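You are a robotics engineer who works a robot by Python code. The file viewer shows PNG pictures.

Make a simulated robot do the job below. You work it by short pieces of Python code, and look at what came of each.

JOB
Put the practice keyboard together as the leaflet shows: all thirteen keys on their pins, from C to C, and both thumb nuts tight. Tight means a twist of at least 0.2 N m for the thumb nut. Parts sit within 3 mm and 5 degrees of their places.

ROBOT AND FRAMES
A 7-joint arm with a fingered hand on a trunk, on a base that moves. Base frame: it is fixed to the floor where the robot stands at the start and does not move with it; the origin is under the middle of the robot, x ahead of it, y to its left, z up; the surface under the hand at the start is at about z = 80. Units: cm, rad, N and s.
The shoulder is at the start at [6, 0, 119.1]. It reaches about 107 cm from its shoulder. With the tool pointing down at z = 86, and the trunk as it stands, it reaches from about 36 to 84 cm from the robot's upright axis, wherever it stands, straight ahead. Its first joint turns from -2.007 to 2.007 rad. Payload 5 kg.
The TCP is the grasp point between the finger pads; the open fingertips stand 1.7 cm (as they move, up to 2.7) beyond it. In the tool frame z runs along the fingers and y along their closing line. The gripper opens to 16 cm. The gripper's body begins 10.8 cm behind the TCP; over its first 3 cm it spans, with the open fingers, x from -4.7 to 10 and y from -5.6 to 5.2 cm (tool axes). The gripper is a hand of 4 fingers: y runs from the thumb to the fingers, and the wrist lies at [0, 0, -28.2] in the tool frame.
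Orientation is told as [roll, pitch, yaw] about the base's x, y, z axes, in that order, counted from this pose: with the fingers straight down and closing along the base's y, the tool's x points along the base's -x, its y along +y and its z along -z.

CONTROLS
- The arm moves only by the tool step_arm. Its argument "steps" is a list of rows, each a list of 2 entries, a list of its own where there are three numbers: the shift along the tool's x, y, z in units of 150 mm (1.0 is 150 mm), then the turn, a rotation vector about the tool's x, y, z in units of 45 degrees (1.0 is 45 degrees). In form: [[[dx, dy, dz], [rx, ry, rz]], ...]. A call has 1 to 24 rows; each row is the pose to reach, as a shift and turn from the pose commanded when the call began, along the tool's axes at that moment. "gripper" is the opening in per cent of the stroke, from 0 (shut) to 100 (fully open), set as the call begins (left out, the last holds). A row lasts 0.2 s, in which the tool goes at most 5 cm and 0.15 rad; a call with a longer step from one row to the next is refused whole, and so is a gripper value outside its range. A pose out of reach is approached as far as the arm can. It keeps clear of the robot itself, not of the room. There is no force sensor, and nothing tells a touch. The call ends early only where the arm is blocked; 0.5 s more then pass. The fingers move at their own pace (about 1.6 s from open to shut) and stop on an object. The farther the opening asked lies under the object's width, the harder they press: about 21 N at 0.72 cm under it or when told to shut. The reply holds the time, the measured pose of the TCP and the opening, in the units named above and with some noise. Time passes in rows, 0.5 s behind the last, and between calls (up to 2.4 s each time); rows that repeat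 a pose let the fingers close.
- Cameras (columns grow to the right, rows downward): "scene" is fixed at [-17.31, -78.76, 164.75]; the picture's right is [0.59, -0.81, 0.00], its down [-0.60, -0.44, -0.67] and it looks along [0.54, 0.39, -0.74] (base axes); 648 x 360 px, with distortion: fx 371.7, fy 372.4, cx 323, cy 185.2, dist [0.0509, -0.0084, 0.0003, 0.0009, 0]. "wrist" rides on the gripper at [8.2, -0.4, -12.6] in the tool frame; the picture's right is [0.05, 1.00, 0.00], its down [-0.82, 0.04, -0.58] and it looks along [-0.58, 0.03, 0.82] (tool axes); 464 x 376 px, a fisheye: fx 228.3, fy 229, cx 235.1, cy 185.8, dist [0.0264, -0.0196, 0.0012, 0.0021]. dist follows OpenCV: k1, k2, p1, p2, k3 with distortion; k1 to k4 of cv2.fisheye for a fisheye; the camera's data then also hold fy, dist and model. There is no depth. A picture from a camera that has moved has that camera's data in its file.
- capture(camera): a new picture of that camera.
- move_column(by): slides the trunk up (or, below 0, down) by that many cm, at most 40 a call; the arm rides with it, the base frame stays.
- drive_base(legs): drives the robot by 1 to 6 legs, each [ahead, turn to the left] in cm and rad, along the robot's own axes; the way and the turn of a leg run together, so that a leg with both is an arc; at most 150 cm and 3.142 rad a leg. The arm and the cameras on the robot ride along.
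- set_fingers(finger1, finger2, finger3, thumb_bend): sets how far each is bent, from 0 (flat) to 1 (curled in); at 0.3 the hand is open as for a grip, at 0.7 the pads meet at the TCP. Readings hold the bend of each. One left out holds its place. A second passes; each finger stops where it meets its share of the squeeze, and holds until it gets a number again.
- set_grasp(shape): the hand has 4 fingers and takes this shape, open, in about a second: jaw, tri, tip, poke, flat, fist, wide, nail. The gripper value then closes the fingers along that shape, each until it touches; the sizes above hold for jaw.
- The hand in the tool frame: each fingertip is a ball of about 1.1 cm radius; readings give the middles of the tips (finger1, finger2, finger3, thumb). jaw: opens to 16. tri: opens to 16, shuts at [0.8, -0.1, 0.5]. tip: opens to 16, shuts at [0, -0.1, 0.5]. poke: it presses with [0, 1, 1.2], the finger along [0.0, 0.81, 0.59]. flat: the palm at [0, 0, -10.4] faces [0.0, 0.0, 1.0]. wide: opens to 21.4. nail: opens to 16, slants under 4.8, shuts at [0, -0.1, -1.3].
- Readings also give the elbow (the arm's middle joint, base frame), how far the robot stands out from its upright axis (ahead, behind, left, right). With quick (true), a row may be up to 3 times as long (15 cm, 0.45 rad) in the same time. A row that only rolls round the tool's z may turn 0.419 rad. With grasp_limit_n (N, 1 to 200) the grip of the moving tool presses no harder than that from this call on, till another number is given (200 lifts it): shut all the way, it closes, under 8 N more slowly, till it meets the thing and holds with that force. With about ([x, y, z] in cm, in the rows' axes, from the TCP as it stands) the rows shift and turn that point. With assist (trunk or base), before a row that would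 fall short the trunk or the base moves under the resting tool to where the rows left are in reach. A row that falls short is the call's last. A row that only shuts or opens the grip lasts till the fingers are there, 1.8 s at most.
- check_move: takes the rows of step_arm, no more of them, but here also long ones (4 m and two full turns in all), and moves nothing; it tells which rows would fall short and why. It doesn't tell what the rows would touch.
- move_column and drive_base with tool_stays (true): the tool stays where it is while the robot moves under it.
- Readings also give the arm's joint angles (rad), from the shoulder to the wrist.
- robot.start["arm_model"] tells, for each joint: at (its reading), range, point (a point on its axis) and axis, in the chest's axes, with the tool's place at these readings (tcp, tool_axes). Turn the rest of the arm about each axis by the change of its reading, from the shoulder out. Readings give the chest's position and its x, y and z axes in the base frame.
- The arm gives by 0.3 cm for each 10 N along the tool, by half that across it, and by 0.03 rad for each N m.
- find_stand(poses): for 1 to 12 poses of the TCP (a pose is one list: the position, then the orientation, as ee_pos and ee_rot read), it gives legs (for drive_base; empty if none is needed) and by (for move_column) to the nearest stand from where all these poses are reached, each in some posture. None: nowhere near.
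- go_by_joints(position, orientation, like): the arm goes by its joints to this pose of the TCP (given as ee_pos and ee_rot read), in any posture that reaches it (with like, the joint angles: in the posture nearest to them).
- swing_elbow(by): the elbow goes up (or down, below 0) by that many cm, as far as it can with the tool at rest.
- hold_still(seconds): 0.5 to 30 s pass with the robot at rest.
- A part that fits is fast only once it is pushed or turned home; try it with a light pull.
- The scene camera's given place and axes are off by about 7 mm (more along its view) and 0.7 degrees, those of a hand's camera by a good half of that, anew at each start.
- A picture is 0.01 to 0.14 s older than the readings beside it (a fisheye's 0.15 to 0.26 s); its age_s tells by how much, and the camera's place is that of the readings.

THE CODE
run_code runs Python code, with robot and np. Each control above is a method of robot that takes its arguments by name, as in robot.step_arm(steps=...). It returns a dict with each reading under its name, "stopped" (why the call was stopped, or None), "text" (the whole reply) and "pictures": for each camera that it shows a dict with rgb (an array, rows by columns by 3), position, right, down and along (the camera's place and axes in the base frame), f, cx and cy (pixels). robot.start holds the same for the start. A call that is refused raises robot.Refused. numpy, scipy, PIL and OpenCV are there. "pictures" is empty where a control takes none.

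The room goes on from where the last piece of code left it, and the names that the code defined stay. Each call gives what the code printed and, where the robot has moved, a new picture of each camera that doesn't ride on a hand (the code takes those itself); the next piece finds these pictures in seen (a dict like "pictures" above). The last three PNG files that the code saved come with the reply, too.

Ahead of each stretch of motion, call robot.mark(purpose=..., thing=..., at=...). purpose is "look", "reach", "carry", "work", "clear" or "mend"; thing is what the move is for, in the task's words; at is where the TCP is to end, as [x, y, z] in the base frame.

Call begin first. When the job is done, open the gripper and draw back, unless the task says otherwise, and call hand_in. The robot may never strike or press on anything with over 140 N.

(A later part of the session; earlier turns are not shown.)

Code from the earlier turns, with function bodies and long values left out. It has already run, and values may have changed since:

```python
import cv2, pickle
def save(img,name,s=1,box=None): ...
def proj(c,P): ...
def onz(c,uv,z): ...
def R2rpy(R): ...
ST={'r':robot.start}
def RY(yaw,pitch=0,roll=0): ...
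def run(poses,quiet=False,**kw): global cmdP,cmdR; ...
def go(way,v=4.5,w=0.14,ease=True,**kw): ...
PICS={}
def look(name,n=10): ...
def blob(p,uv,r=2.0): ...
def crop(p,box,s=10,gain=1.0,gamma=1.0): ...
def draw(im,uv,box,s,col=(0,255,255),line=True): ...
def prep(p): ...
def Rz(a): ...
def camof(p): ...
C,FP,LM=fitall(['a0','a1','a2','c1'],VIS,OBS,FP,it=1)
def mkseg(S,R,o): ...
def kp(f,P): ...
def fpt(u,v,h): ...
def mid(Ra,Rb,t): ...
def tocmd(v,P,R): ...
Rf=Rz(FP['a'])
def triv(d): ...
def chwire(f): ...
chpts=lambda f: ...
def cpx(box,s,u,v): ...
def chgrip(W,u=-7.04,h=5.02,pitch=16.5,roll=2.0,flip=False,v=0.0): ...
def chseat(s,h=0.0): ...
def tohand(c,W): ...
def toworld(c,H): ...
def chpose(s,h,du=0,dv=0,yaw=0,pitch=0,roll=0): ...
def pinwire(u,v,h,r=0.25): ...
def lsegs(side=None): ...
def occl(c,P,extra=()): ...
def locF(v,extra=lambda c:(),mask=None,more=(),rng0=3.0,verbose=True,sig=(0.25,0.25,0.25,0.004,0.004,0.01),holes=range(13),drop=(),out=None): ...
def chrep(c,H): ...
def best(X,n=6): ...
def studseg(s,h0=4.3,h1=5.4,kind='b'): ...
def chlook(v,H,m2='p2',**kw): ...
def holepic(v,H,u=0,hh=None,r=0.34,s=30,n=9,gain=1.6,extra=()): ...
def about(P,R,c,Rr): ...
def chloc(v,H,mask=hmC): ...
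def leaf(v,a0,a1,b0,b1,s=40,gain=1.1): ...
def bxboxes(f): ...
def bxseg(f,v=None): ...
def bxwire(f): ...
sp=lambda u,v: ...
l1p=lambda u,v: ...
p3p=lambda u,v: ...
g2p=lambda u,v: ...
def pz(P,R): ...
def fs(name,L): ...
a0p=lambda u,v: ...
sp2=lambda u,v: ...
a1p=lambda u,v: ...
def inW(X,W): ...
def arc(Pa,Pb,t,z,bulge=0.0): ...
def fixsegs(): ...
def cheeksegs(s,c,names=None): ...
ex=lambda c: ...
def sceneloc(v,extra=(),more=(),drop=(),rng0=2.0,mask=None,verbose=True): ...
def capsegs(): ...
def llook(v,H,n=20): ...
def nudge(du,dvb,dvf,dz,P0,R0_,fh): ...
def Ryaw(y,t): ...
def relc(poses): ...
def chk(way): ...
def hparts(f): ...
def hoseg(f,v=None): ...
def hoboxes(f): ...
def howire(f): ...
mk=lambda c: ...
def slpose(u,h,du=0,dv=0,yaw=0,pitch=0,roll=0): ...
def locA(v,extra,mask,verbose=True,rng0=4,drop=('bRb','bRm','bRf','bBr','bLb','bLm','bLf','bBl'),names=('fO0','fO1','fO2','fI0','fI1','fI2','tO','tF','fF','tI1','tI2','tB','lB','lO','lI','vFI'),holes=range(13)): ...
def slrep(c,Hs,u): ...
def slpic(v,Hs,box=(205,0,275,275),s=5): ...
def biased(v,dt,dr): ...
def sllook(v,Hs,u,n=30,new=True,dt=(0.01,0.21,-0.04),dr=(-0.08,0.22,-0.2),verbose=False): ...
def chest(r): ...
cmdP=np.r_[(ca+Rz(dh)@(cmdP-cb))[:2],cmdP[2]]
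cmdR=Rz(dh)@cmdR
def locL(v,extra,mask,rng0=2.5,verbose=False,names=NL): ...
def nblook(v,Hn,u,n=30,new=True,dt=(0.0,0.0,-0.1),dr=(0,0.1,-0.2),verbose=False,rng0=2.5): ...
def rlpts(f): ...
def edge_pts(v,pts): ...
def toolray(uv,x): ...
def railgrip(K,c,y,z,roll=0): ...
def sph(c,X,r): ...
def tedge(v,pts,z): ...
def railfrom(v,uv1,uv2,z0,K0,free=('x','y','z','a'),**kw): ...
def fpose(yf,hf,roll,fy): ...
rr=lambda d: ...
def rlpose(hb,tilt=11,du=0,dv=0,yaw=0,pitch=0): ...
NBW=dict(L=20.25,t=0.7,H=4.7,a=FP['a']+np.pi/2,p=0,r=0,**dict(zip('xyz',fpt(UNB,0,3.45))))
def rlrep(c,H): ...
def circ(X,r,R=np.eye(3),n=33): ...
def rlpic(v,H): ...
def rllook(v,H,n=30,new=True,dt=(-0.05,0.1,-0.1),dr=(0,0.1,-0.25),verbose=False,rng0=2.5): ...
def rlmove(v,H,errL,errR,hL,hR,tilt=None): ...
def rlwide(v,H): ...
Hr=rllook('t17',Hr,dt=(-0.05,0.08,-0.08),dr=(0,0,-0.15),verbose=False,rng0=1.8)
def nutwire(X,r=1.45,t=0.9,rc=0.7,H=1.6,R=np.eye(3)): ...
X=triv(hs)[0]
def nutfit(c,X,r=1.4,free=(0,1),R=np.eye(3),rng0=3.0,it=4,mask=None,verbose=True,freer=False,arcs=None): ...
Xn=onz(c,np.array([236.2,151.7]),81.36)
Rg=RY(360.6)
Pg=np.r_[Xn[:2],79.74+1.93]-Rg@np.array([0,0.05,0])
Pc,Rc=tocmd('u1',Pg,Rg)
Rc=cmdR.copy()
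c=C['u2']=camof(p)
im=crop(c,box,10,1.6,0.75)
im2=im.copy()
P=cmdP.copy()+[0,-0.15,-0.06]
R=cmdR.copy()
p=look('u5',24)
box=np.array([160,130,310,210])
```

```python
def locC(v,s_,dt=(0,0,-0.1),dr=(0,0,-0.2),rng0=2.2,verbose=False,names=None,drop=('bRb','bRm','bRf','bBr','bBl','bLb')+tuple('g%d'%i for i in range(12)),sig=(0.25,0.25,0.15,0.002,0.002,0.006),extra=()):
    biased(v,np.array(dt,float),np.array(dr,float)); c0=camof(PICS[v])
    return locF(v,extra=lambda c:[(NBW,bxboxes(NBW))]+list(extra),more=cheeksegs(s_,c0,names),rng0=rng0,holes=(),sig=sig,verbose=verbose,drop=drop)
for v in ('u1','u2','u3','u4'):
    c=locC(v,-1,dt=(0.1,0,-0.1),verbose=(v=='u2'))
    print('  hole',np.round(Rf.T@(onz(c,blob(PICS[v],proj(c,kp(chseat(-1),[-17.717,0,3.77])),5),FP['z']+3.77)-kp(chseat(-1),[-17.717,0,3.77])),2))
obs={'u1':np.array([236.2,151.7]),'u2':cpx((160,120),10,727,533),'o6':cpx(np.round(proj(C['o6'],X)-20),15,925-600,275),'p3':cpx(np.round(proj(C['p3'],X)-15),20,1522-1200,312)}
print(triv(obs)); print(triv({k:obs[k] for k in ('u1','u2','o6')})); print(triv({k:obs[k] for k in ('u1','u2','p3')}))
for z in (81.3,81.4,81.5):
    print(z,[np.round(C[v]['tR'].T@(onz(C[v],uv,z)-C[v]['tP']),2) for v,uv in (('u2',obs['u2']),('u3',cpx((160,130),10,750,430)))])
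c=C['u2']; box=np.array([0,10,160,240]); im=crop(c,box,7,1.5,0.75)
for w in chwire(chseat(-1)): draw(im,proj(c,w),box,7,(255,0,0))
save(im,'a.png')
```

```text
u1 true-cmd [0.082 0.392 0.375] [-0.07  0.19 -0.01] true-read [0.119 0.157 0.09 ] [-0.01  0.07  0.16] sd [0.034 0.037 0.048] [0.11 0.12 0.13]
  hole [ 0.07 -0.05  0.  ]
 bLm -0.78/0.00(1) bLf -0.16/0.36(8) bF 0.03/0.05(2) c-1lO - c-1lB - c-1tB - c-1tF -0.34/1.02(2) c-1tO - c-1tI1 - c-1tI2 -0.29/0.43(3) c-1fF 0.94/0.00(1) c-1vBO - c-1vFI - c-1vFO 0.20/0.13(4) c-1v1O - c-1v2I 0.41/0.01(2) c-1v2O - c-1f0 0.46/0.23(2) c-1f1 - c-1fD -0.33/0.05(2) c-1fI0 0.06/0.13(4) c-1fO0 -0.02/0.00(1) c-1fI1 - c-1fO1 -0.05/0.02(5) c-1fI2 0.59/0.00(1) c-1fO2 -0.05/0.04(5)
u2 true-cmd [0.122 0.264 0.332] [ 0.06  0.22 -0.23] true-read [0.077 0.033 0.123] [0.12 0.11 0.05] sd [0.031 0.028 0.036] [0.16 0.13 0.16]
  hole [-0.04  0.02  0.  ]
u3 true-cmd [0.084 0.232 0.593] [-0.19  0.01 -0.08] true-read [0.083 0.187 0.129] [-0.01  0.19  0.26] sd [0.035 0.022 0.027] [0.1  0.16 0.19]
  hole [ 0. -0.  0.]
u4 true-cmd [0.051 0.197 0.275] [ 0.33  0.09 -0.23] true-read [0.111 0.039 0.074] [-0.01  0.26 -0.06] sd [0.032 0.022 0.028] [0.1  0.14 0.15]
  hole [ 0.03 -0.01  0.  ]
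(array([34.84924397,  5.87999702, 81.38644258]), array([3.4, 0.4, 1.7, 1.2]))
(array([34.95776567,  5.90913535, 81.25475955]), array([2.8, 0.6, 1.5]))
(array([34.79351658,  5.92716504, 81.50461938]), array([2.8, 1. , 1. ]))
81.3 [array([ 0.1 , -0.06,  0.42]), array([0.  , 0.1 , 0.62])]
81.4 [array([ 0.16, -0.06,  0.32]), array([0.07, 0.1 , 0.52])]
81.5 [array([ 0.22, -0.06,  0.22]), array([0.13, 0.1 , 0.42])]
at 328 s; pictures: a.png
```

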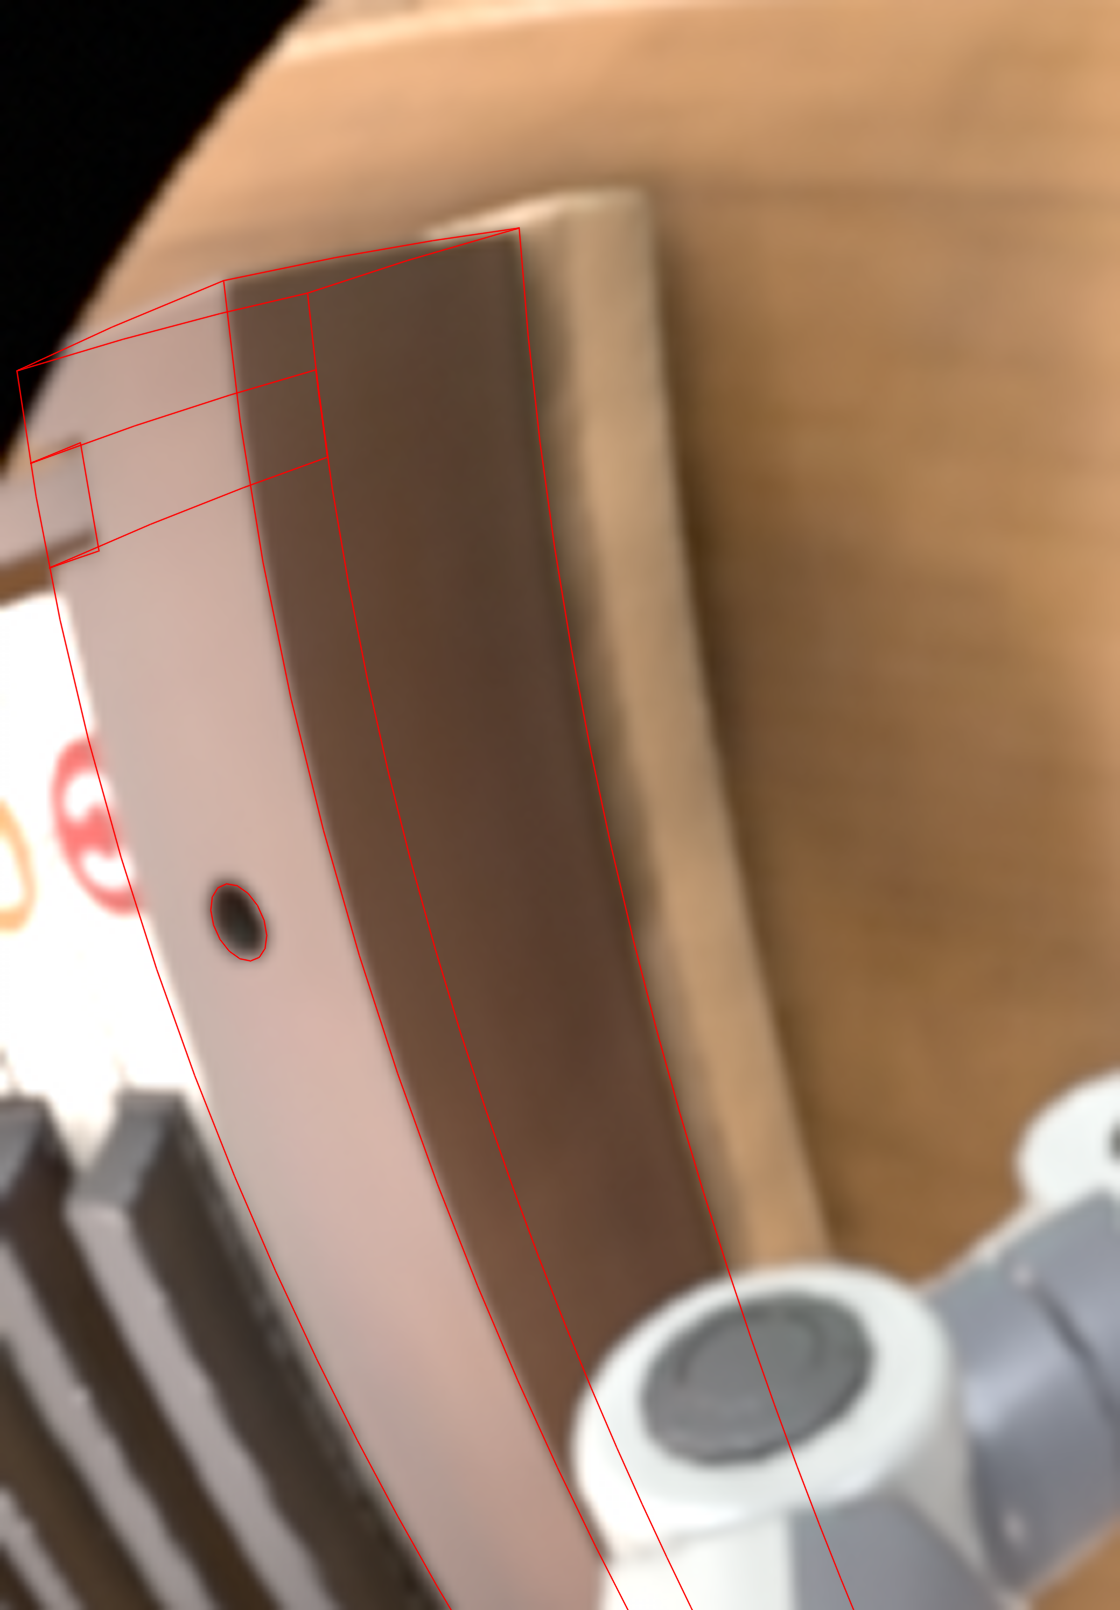

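```python
NH=np.array([0.02,0.15,0.50]); HN=1.65
def stud(e,h=5.65): return fpt(FP['us']+0.02,e*FP['vs'],h)
Rt=RY(395.0); Pt=stud(1,5.65+1.0+HN)-Rt@NH-np.array([0.0,0.3,0.25]); print(Pt)
R=cmdR.copy()
way=[(np.array([37.0,5.2,87.0]),mid(R,Rt,0.15)),(np.array([42.5,2.5,91.3]),mid(R,Rt,0.55)),(np.array([47.3,-2.8,92.0]),mid(R,Rt,0.95)),(Pt+[0,0.3,0.9],Rt),(Pt,Rt)]
if chk(way+[(Pt+[0,0,-1.5],RY(360)),(Pt+[0,0,-3],RY(322))]):
    robot.mark(purpose='carry',thing='thumb nut',at=[float(x) for x in Pt+[0,0,-1.2]])
    go(way,v=[2.6,3,2.6,1.8,1.0])
    p=look('u6',30); prep(p); print(p['tips']); save(p['rgb'],'a.png',3)
```

```text
[48.60619226 -5.86421994 90.07614969]
every row is in reach
fingertips at the last pose, as now bent (base frame): [[52.5, 4.4, 87.4], [49.7, -4.0, 86.8], [57.2, 0.8, 87.3], [47.0, -7.4, 87.0]]
t 330.8 pos [48.5, -5.58, 90.31] rot [ 0.06 -0.23 34.78] open 2.15 stop None | err [-0.11  0.28  0.23] [ 0.18 -0.16 -0.22] q [-0.215, 0.499, 0.162, 2.197, -0.307, 0.525, -2.203]
[[ 2.98  9.5   0.39]
 [-0.14  1.99  0.61]
 [-3.    9.39  0.56]
 [ 0.01 -2.26  0.46]]
at 331 s; pictures: scene, a.png
```

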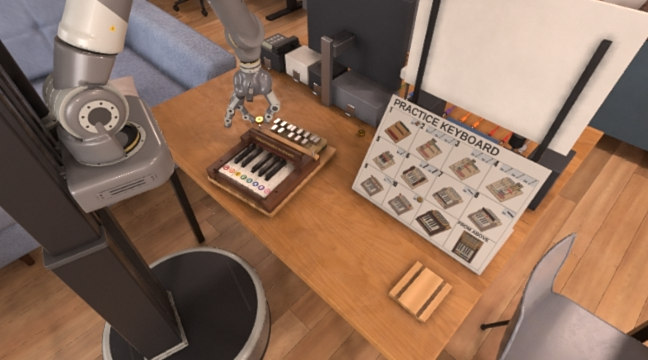

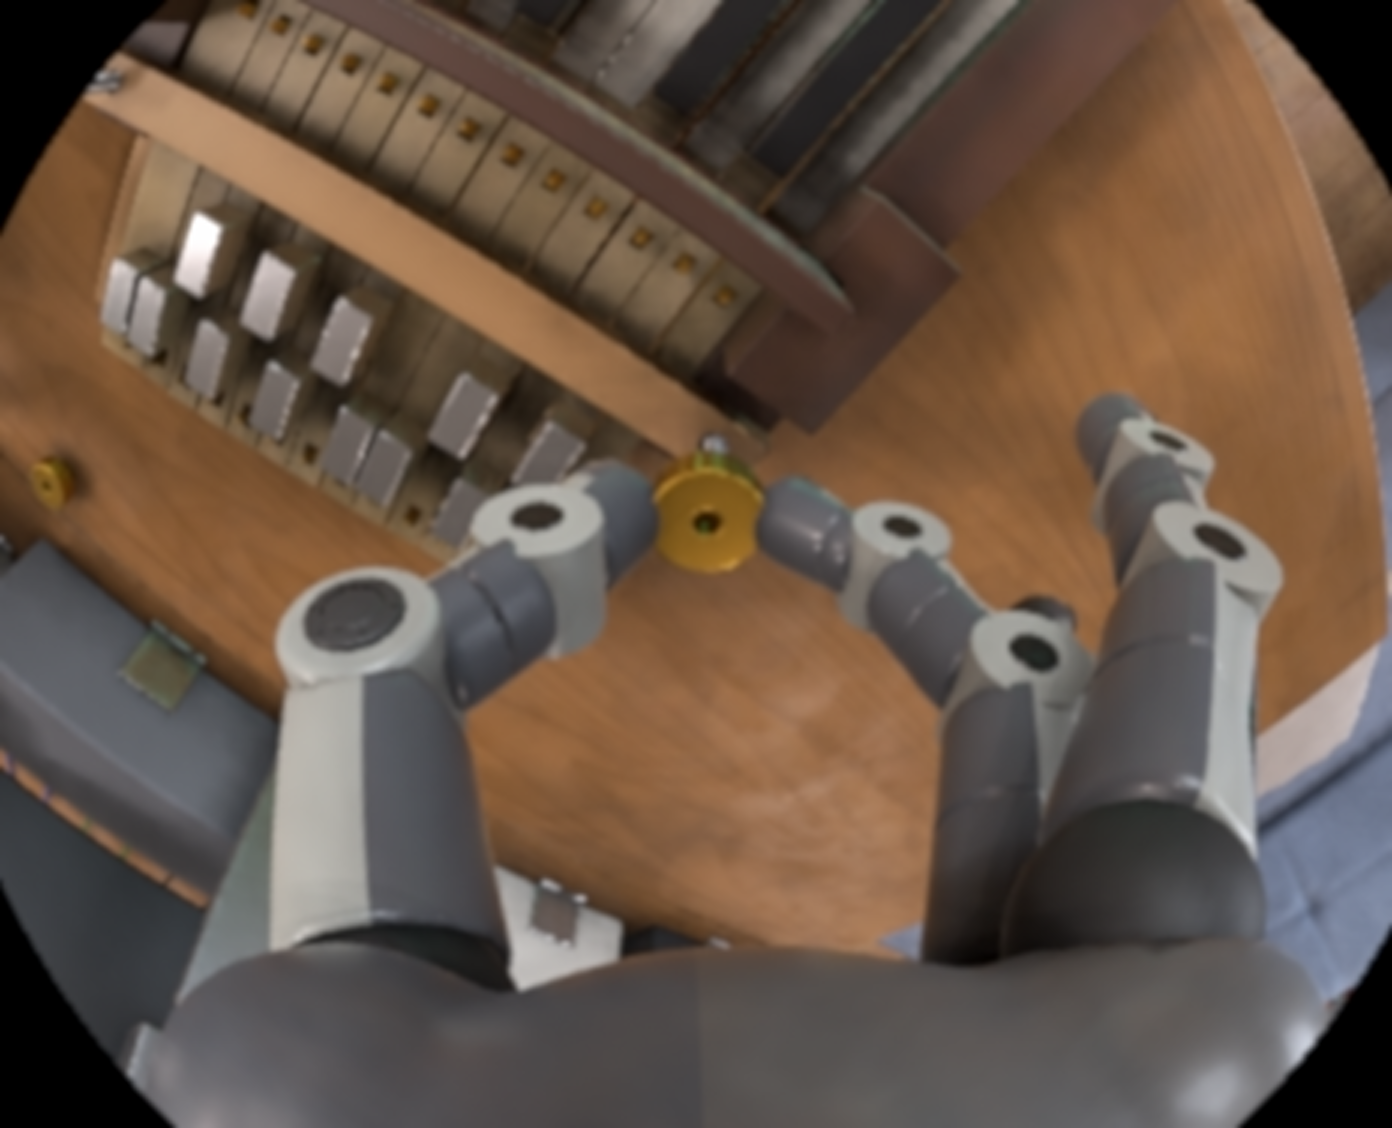

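```python
RW=dict(Hr,a=FP['a']+np.pi/2,p=0,r=0,**dict(zip('xyz',fpt(FP['us']+0.03,0,3.18))))
def tipmask(p):
    m=np.zeros((376,464),np.uint8)
    cv2.fillPoly(m,[np.array([[80,376],[85,200],[150,160],[200,148],[218,155],[222,146],[250,146],[256,155],[280,153],[320,165],[350,190],[355,125],[385,125],[435,185],[425,310],[464,376]])],1); return m.astype(bool)
hmT=tipmask(None)
def locN(v,e,dt=(0.1,0,-0.05),dr=(0,0.1,-0.1),rng0=2.2,verbose=False):
    biased(v,np.array(dt,float),np.array(dr,float)); c0=camof(PICS[v]); Rw=Rz(FP['a'])
    gaps=list(mkseg([('q%d'%j,[-0.9,FP['v0']-(j+0.5)*FP['pitch'],2.89],[1.7,FP['v0']-(j+0.5)*FP['pitch'],2.89],'r',3) for j in range(12)],Rw,fpt(0,0,0)).items())
    return locF(v,extra=lambda c:[(RW,bxboxes(RW)),(NBW,bxboxes(NBW))],mask=hmT,rng0=rng0,drop=list(lsegs()),more=gaps+cheeksegs(-e,c0,('tO','tF','tB','tI1','tI2','fO0','fO1')),sig=(0.3,0.3,0.12,0.0015,0.0015,0.006),verbose=verbose,holes=range(13))
def npic(v,e,Xh=None,box=(150,60,330,200),s=9,name='a.png',Xw=None):
    c=C[v]; box=np.array(box); im=crop(c,box,s,1.5,0.75)
    for w in chwire(chseat(-e)): draw(im,proj(c,w),box,s,(255,0,0))
    for w in bxwire(RW): draw(im,proj(c,w),box,s,(0,255,0))
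    for i in range(13): draw(im,proj(c,circ(fpt(0,FP['v0']-i*FP['pitch'],2.85),0.15)),box,s,(0,0,255))
    for h in (4.08,5.65): draw(im,proj(c,circ(stud(e,h),0.3)),box,s,(255,255,0))
    if Xh is not None:
        for w in nutwire(c['tP']+c['tR']@Xh if Xw is None else Xw,1.38,0.85,0.78,HN)[:2]+nutwire(c['tP']+c['tR']@Xh if Xw is None else Xw)[3:]: draw(im,proj(c,w),box,s)
    if name: save(im,name)
    return im
c=locN('u6',1,verbose=True)
print('nut-stud',np.round(Rf.T@(c['tP']+c['tR']@NH-stud(1)),3),np.degrees(R2rpy(c['tR'])))
npic('u6',1,NH)
box=np.array([212,135,262,195]); save(np.hstack([npic('u6',1,NH,box,18,None),crop(c,box,18,1.5,0.75)]),'b.png')
```

```text
q0 0.23/0.14(2) q1 0.04/0.12(2) q2 -0.11/0.11(2) q3 -0.57/0.10(2) q4 0.06/0.00(2) q5 0.09/0.02(2) q6 0.02/0.01(2) q7 -0.02/0.05(2) q8 0.03/0.07(2) q9 0.02/0.01(2) q10 -0.06/0.03(2) q11 0.15/0.03(2) c-1tB -0.23/0.14(3) c-1tF 0.48/0.86(4) c-1tO 0.23/0.05(7) c-1tI1 -1.15/0.00(1) c-1tI2 - c-1fO0 -0.05/0.09(2) c-1fO1 -0.19/0.05(3)
pts [[-1.52, -0.2], [-0.59, 0.53], [-0.22, -1.42], [0.42, -0.9], [0.48, -0.34]]
u6 true-cmd [0.144 0.129 0.191] [ 0.14 -0.07 -0.3 ] true-read [ 0.119 -0.131  0.038] [-0.03 -0.01  0.03] sd [0.019 0.014 0.026] [0.09 0.09 0.1 ]
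nut-stud [ 0.143 -0.171  2.591] [ 0.07907914 -0.13826035 34.70396789]
at 331 s; pictures: a.png, b.png
```

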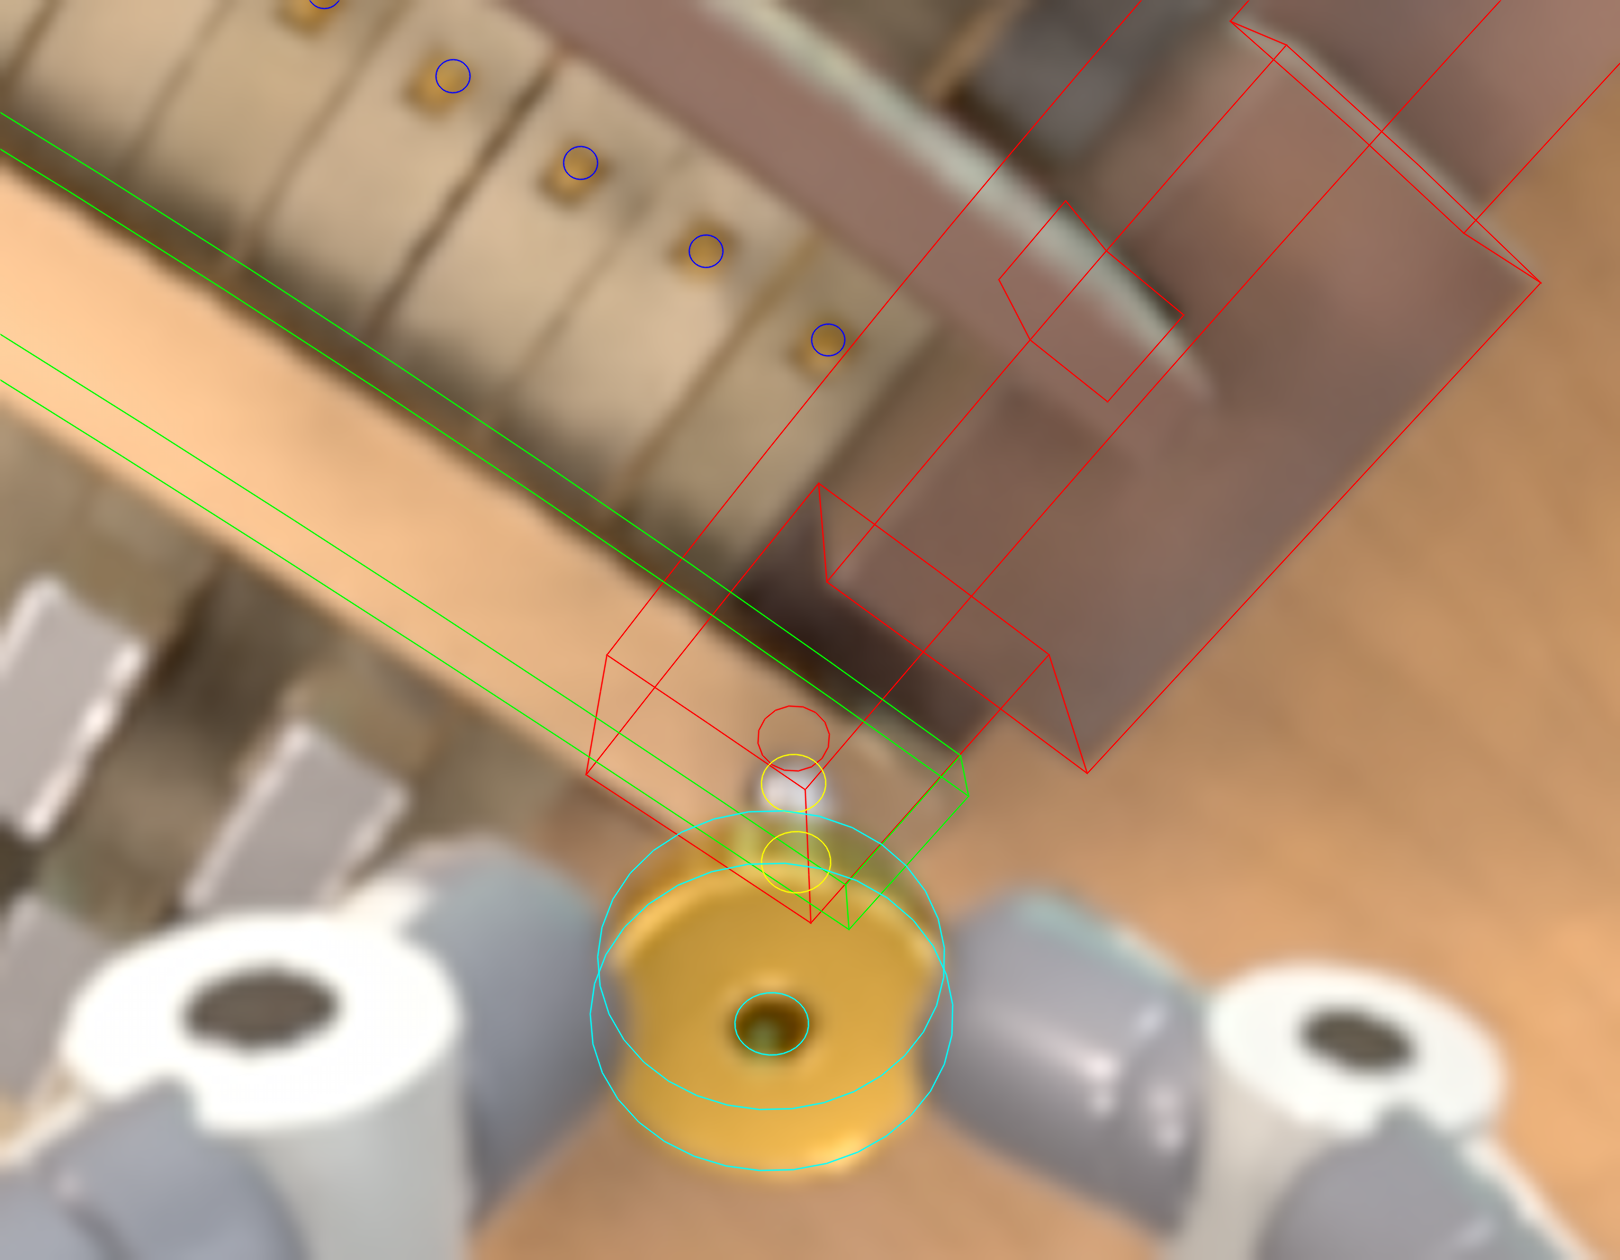

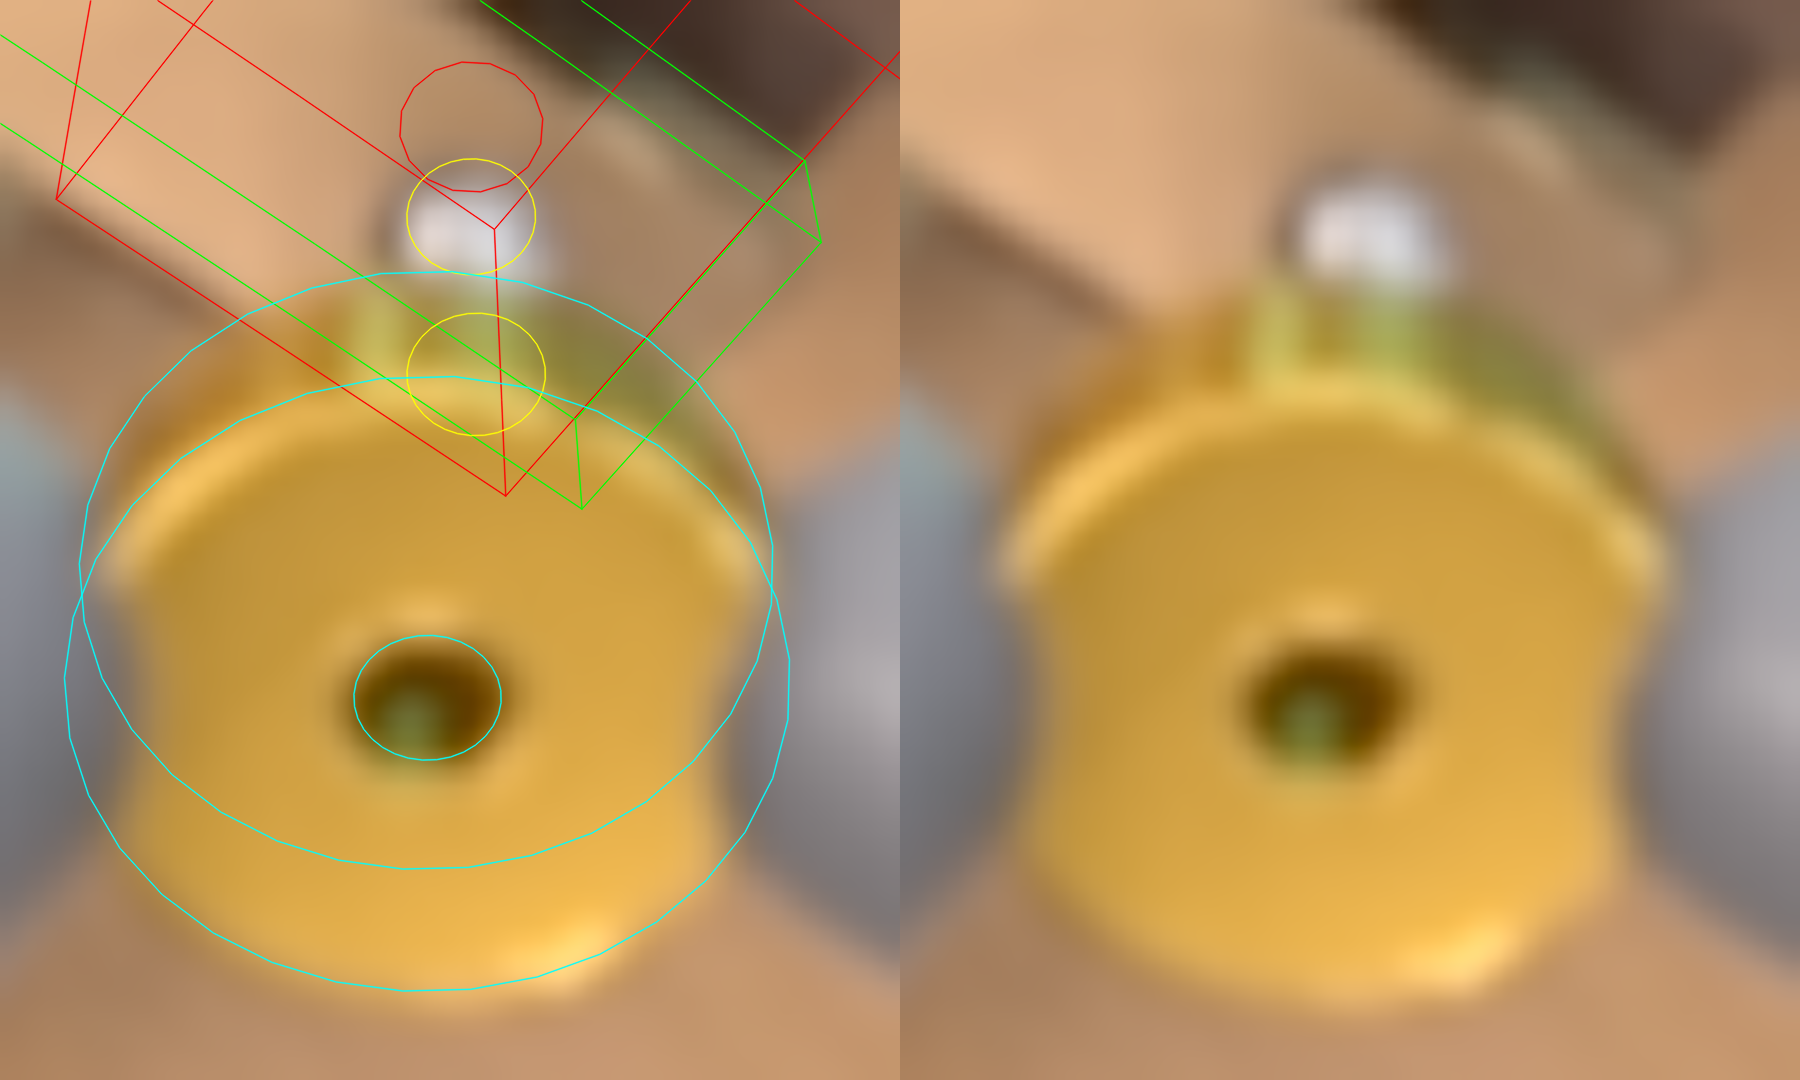

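```python
NH=np.array([-0.015,0.15,0.50]); SO={1:np.array([0.08,0.06,0]),-1:np.array([0,-0.04,0])}
def stud(e,h=5.65): return fpt(FP['us']+0.02,e*FP['vs'],h)+Rf@SO[e]
c=C['u6']; err=c['tP']+c['tR']@NH-stud(1,5.65+HN+0.15); print(err)
P=cmdP.copy(); R=cmdR.copy(); Pn=P-err
run([(Pn+[0,0,0.45],R),(Pn,R)])
p=look('u7',30); prep(p); c=locN('u7',1,dt=(0.12,-0.08,0.0),rng0=1.8)
print('nut-stud',np.round(Rf.T@(c['tP']+c['tR']@NH-stud(1,5.65+HN)),3))
npic('u7',1,NH)
box=np.array([212,135,262,195]); save(np.hstack([npic('u7',1,NH,box,18,None),crop(c,box,18,1.5,0.75)]),'b.png')
```

```text
[ 0.09428074 -0.21004679  0.7913247 ]
t 331.4 pos [48.43, -5.28, 89.69] rot [-0.06 -0.23 34.78] open 2.15 stop None | err [-0.08  0.37  0.41] [ 0.08 -0.22 -0.22] q [-0.229, 0.517, 0.155, 2.201, -0.309, 0.501, -2.182]
u7 true-cmd [0.12  0.209 0.316] [ 0.08 -0.13 -0.28] true-read [ 0.049  0.009 -0.008] [-0.   -0.01  0.04] sd [0.019 0.012 0.024] [0.08 0.09 0.1 ]
nut-stud [-0.022  0.079  0.275]
at 331 s; pictures: scene, a.png, b.png
```

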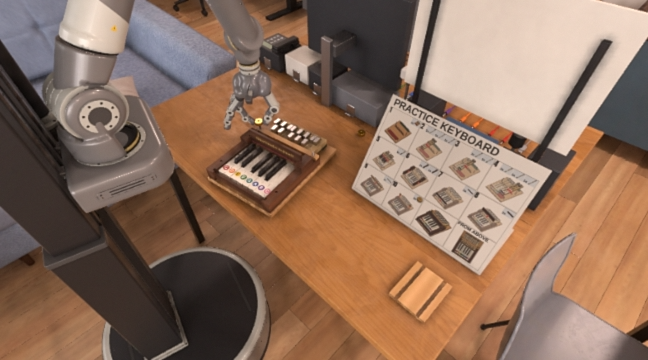

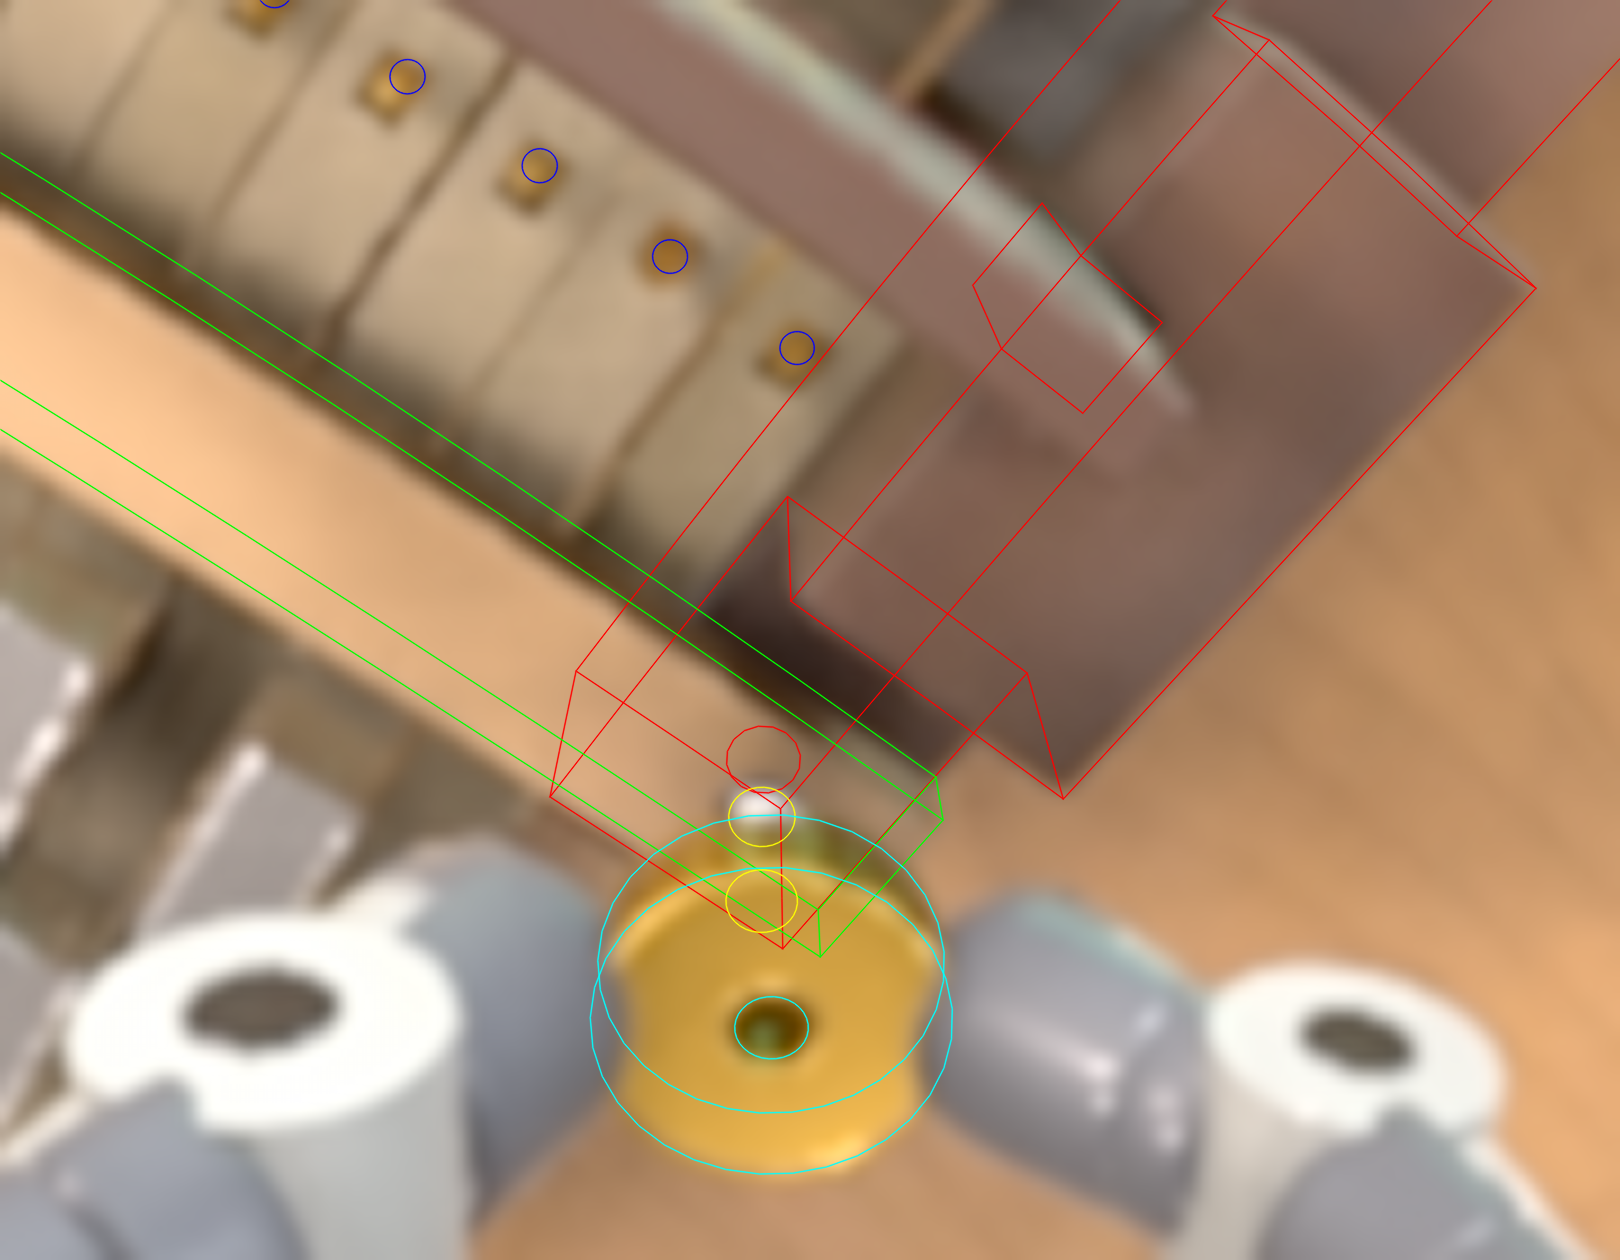

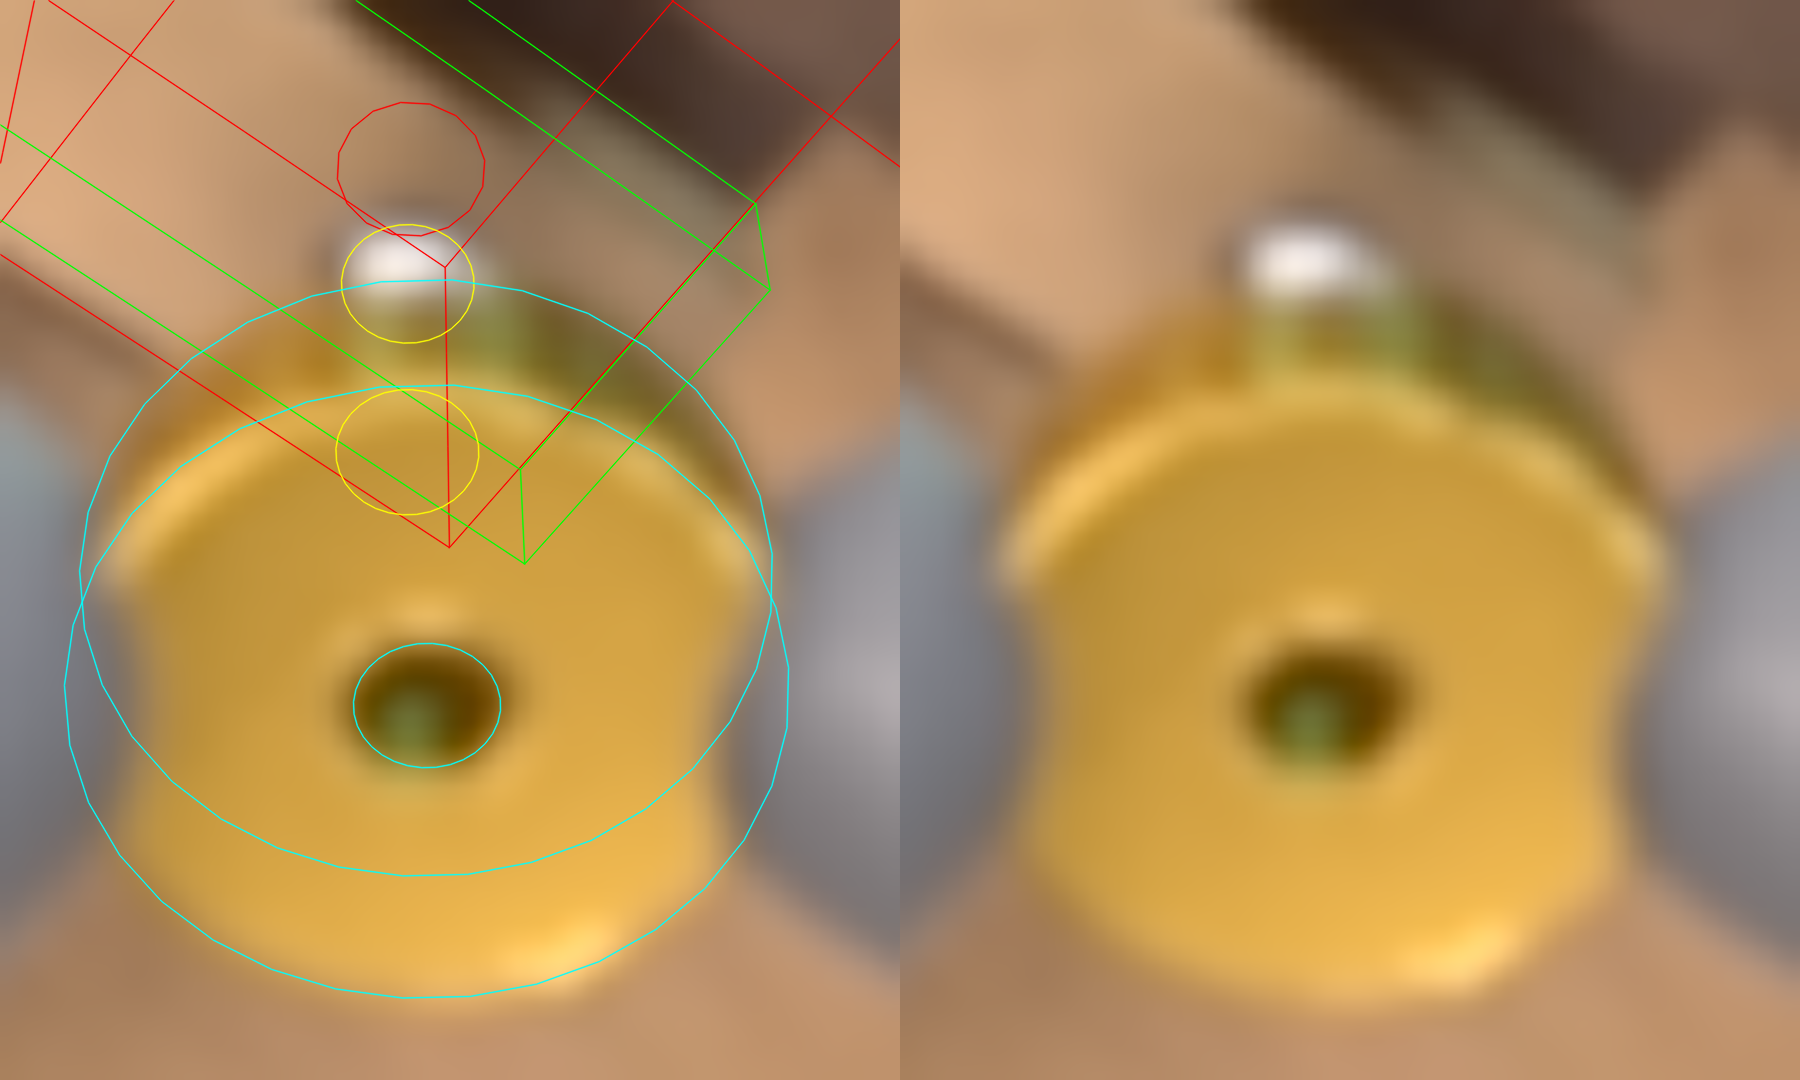

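```python
def nlook(v,e,dt=(0.15,-0.08,-0.02),dr=(0,0.1,-0.1),pic=True,rng0=1.8):
    p=look(v,30); prep(p); c=locN(v,e,dt=dt,dr=dr,rng0=rng0)
    print('nut(in hand)-stud',np.round(Rf.T@(c['tP']+c['tR']@NH-stud(e,5.65+HN)),3),'tips',p['tips'][[1,3]].tolist())
    box=np.array([212,135,262,195])
    if pic: save(np.hstack([npic(v,e,NH,box,18,None),crop(c,box,18,1.5,0.75)]),'b.png')
    return c
P=cmdP.copy()+Rf@[0.02,-0.07,0]; R=cmdR.copy()
run([(P+[0,0,-0.15],R),(P+[0,0,-0.4],R),(P+[0,0,-0.6],R)])
c=nlook('u8',1)
```

```text
t 332.5 pos [48.42, -5.42, 88.93] rot [-0.06 -0.23 34.72] open 2.15 stop None | err [-0.11  0.3   0.25] [ 0.08 -0.22 -0.28] q [-0.229, 0.531, 0.152, 2.199, -0.311, 0.487, -2.175]
u8 true-cmd [0.116 0.231 0.161] [ 0.06 -0.14 -0.25] true-read [0.058 0.089 0.002] [-0.02 -0.02  0.13] sd [0.019 0.011 0.023] [0.08 0.09 0.11]
nut(in hand)-stud [-0.006  0.031 -0.48 ] tips [[-0.14, 1.99, 0.61], [0.01, -2.26, 0.46]]
at 332 s; pictures: scene, b.png
```

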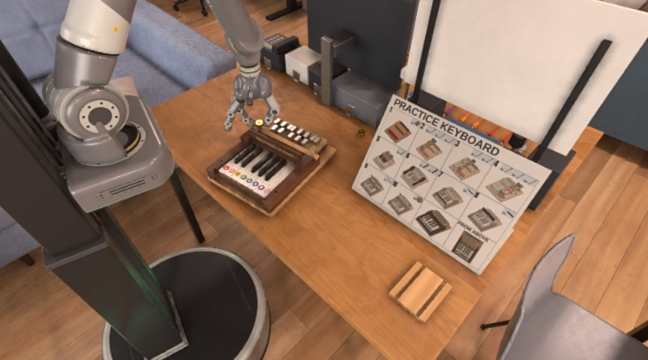

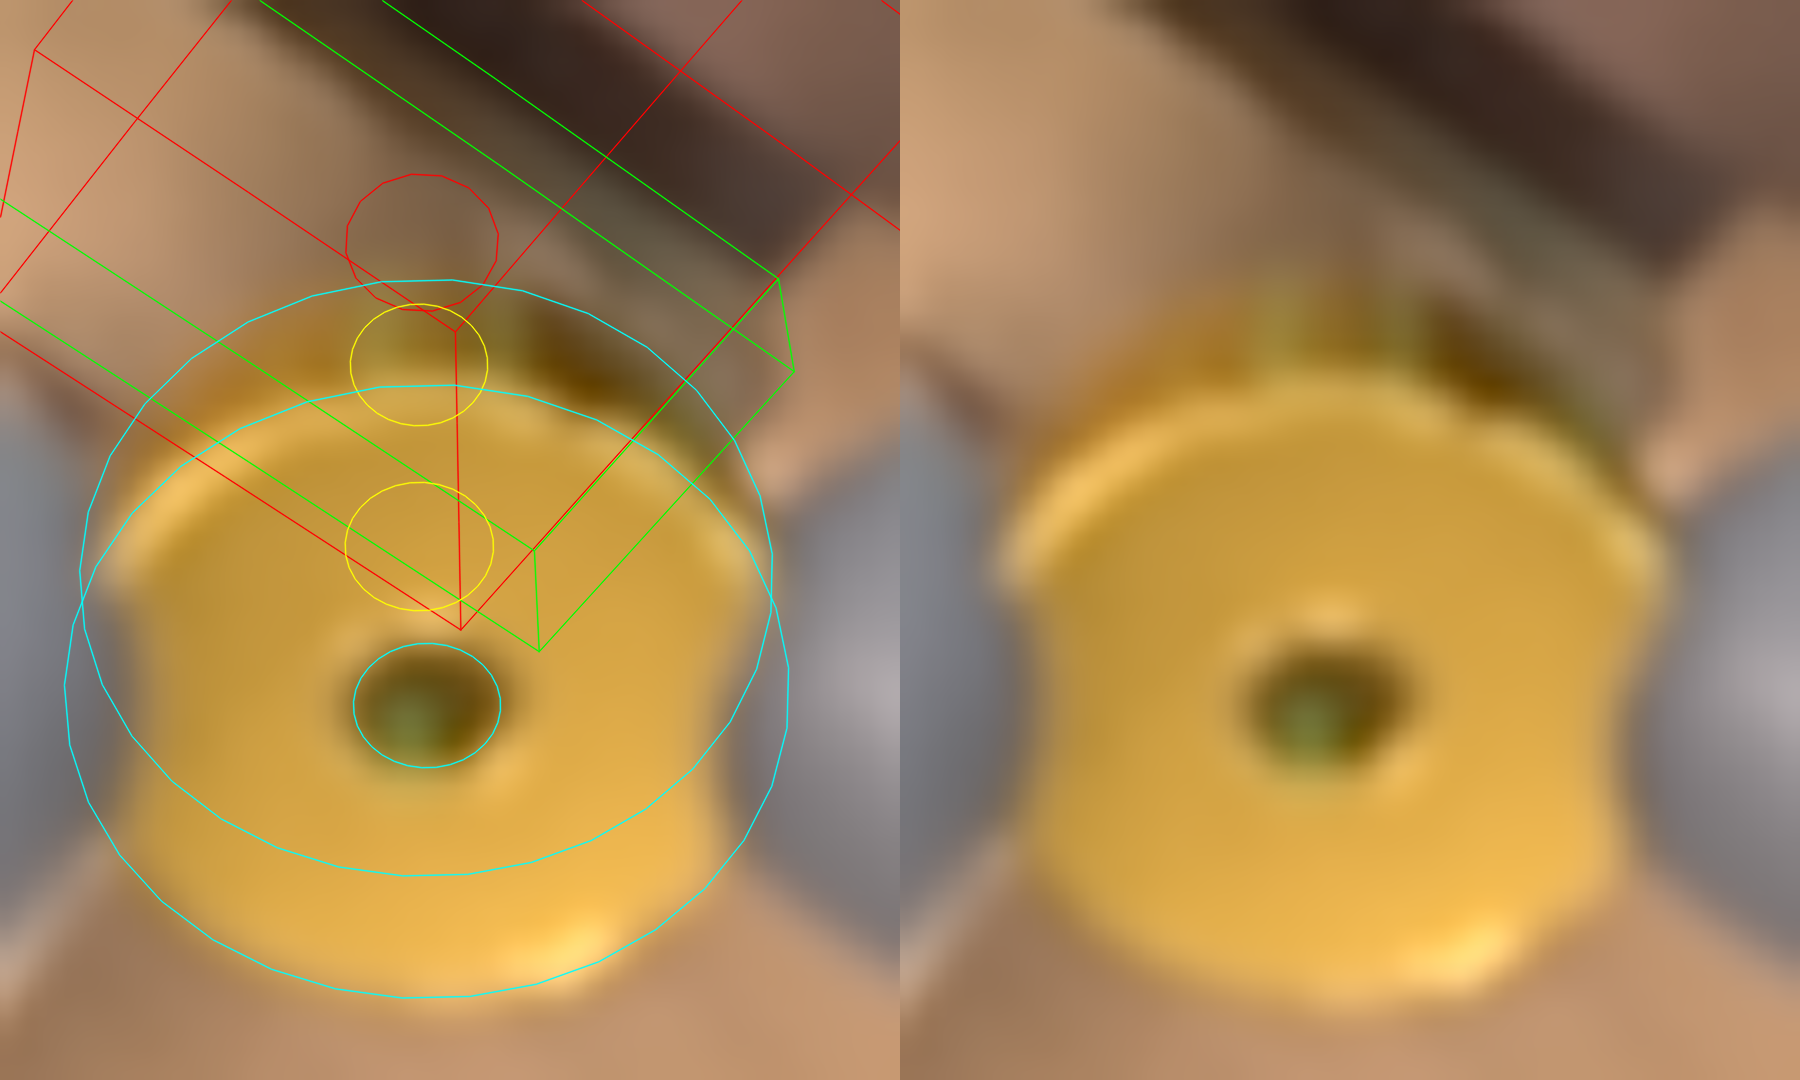

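```python
P=cmdP.copy()+Rf@[0.0,-0.02,0]; R=cmdR.copy()
run([(P+[0,0,-0.2],R),(P+[0,0,-0.42],R)])
c=nlook('u9',1)
```

```text
t 333.1 pos [48.42, -5.45, 88.58] rot [-0.06 -0.23 34.72] open 2.15 stop None | err [-0.11  0.29  0.32] [ 0.08 -0.22 -0.28] q [-0.23, 0.539, 0.15, 2.199, -0.311, 0.475, -2.169]
u9 true-cmd [0.053 0.201 0.232] [ 0.11 -0.13 -0.38] true-read [ 0.006  0.045 -0.037] [ 0.03 -0.01  0.  ] sd [0.018 0.011 0.021] [0.08 0.09 0.11]
nut(in hand)-stud [-0.069 -0.017 -0.829] tips [[-0.14, 1.99, 0.61], [0.01, -2.26, 0.46]]
at 333 s; pictures: scene, b.png
```

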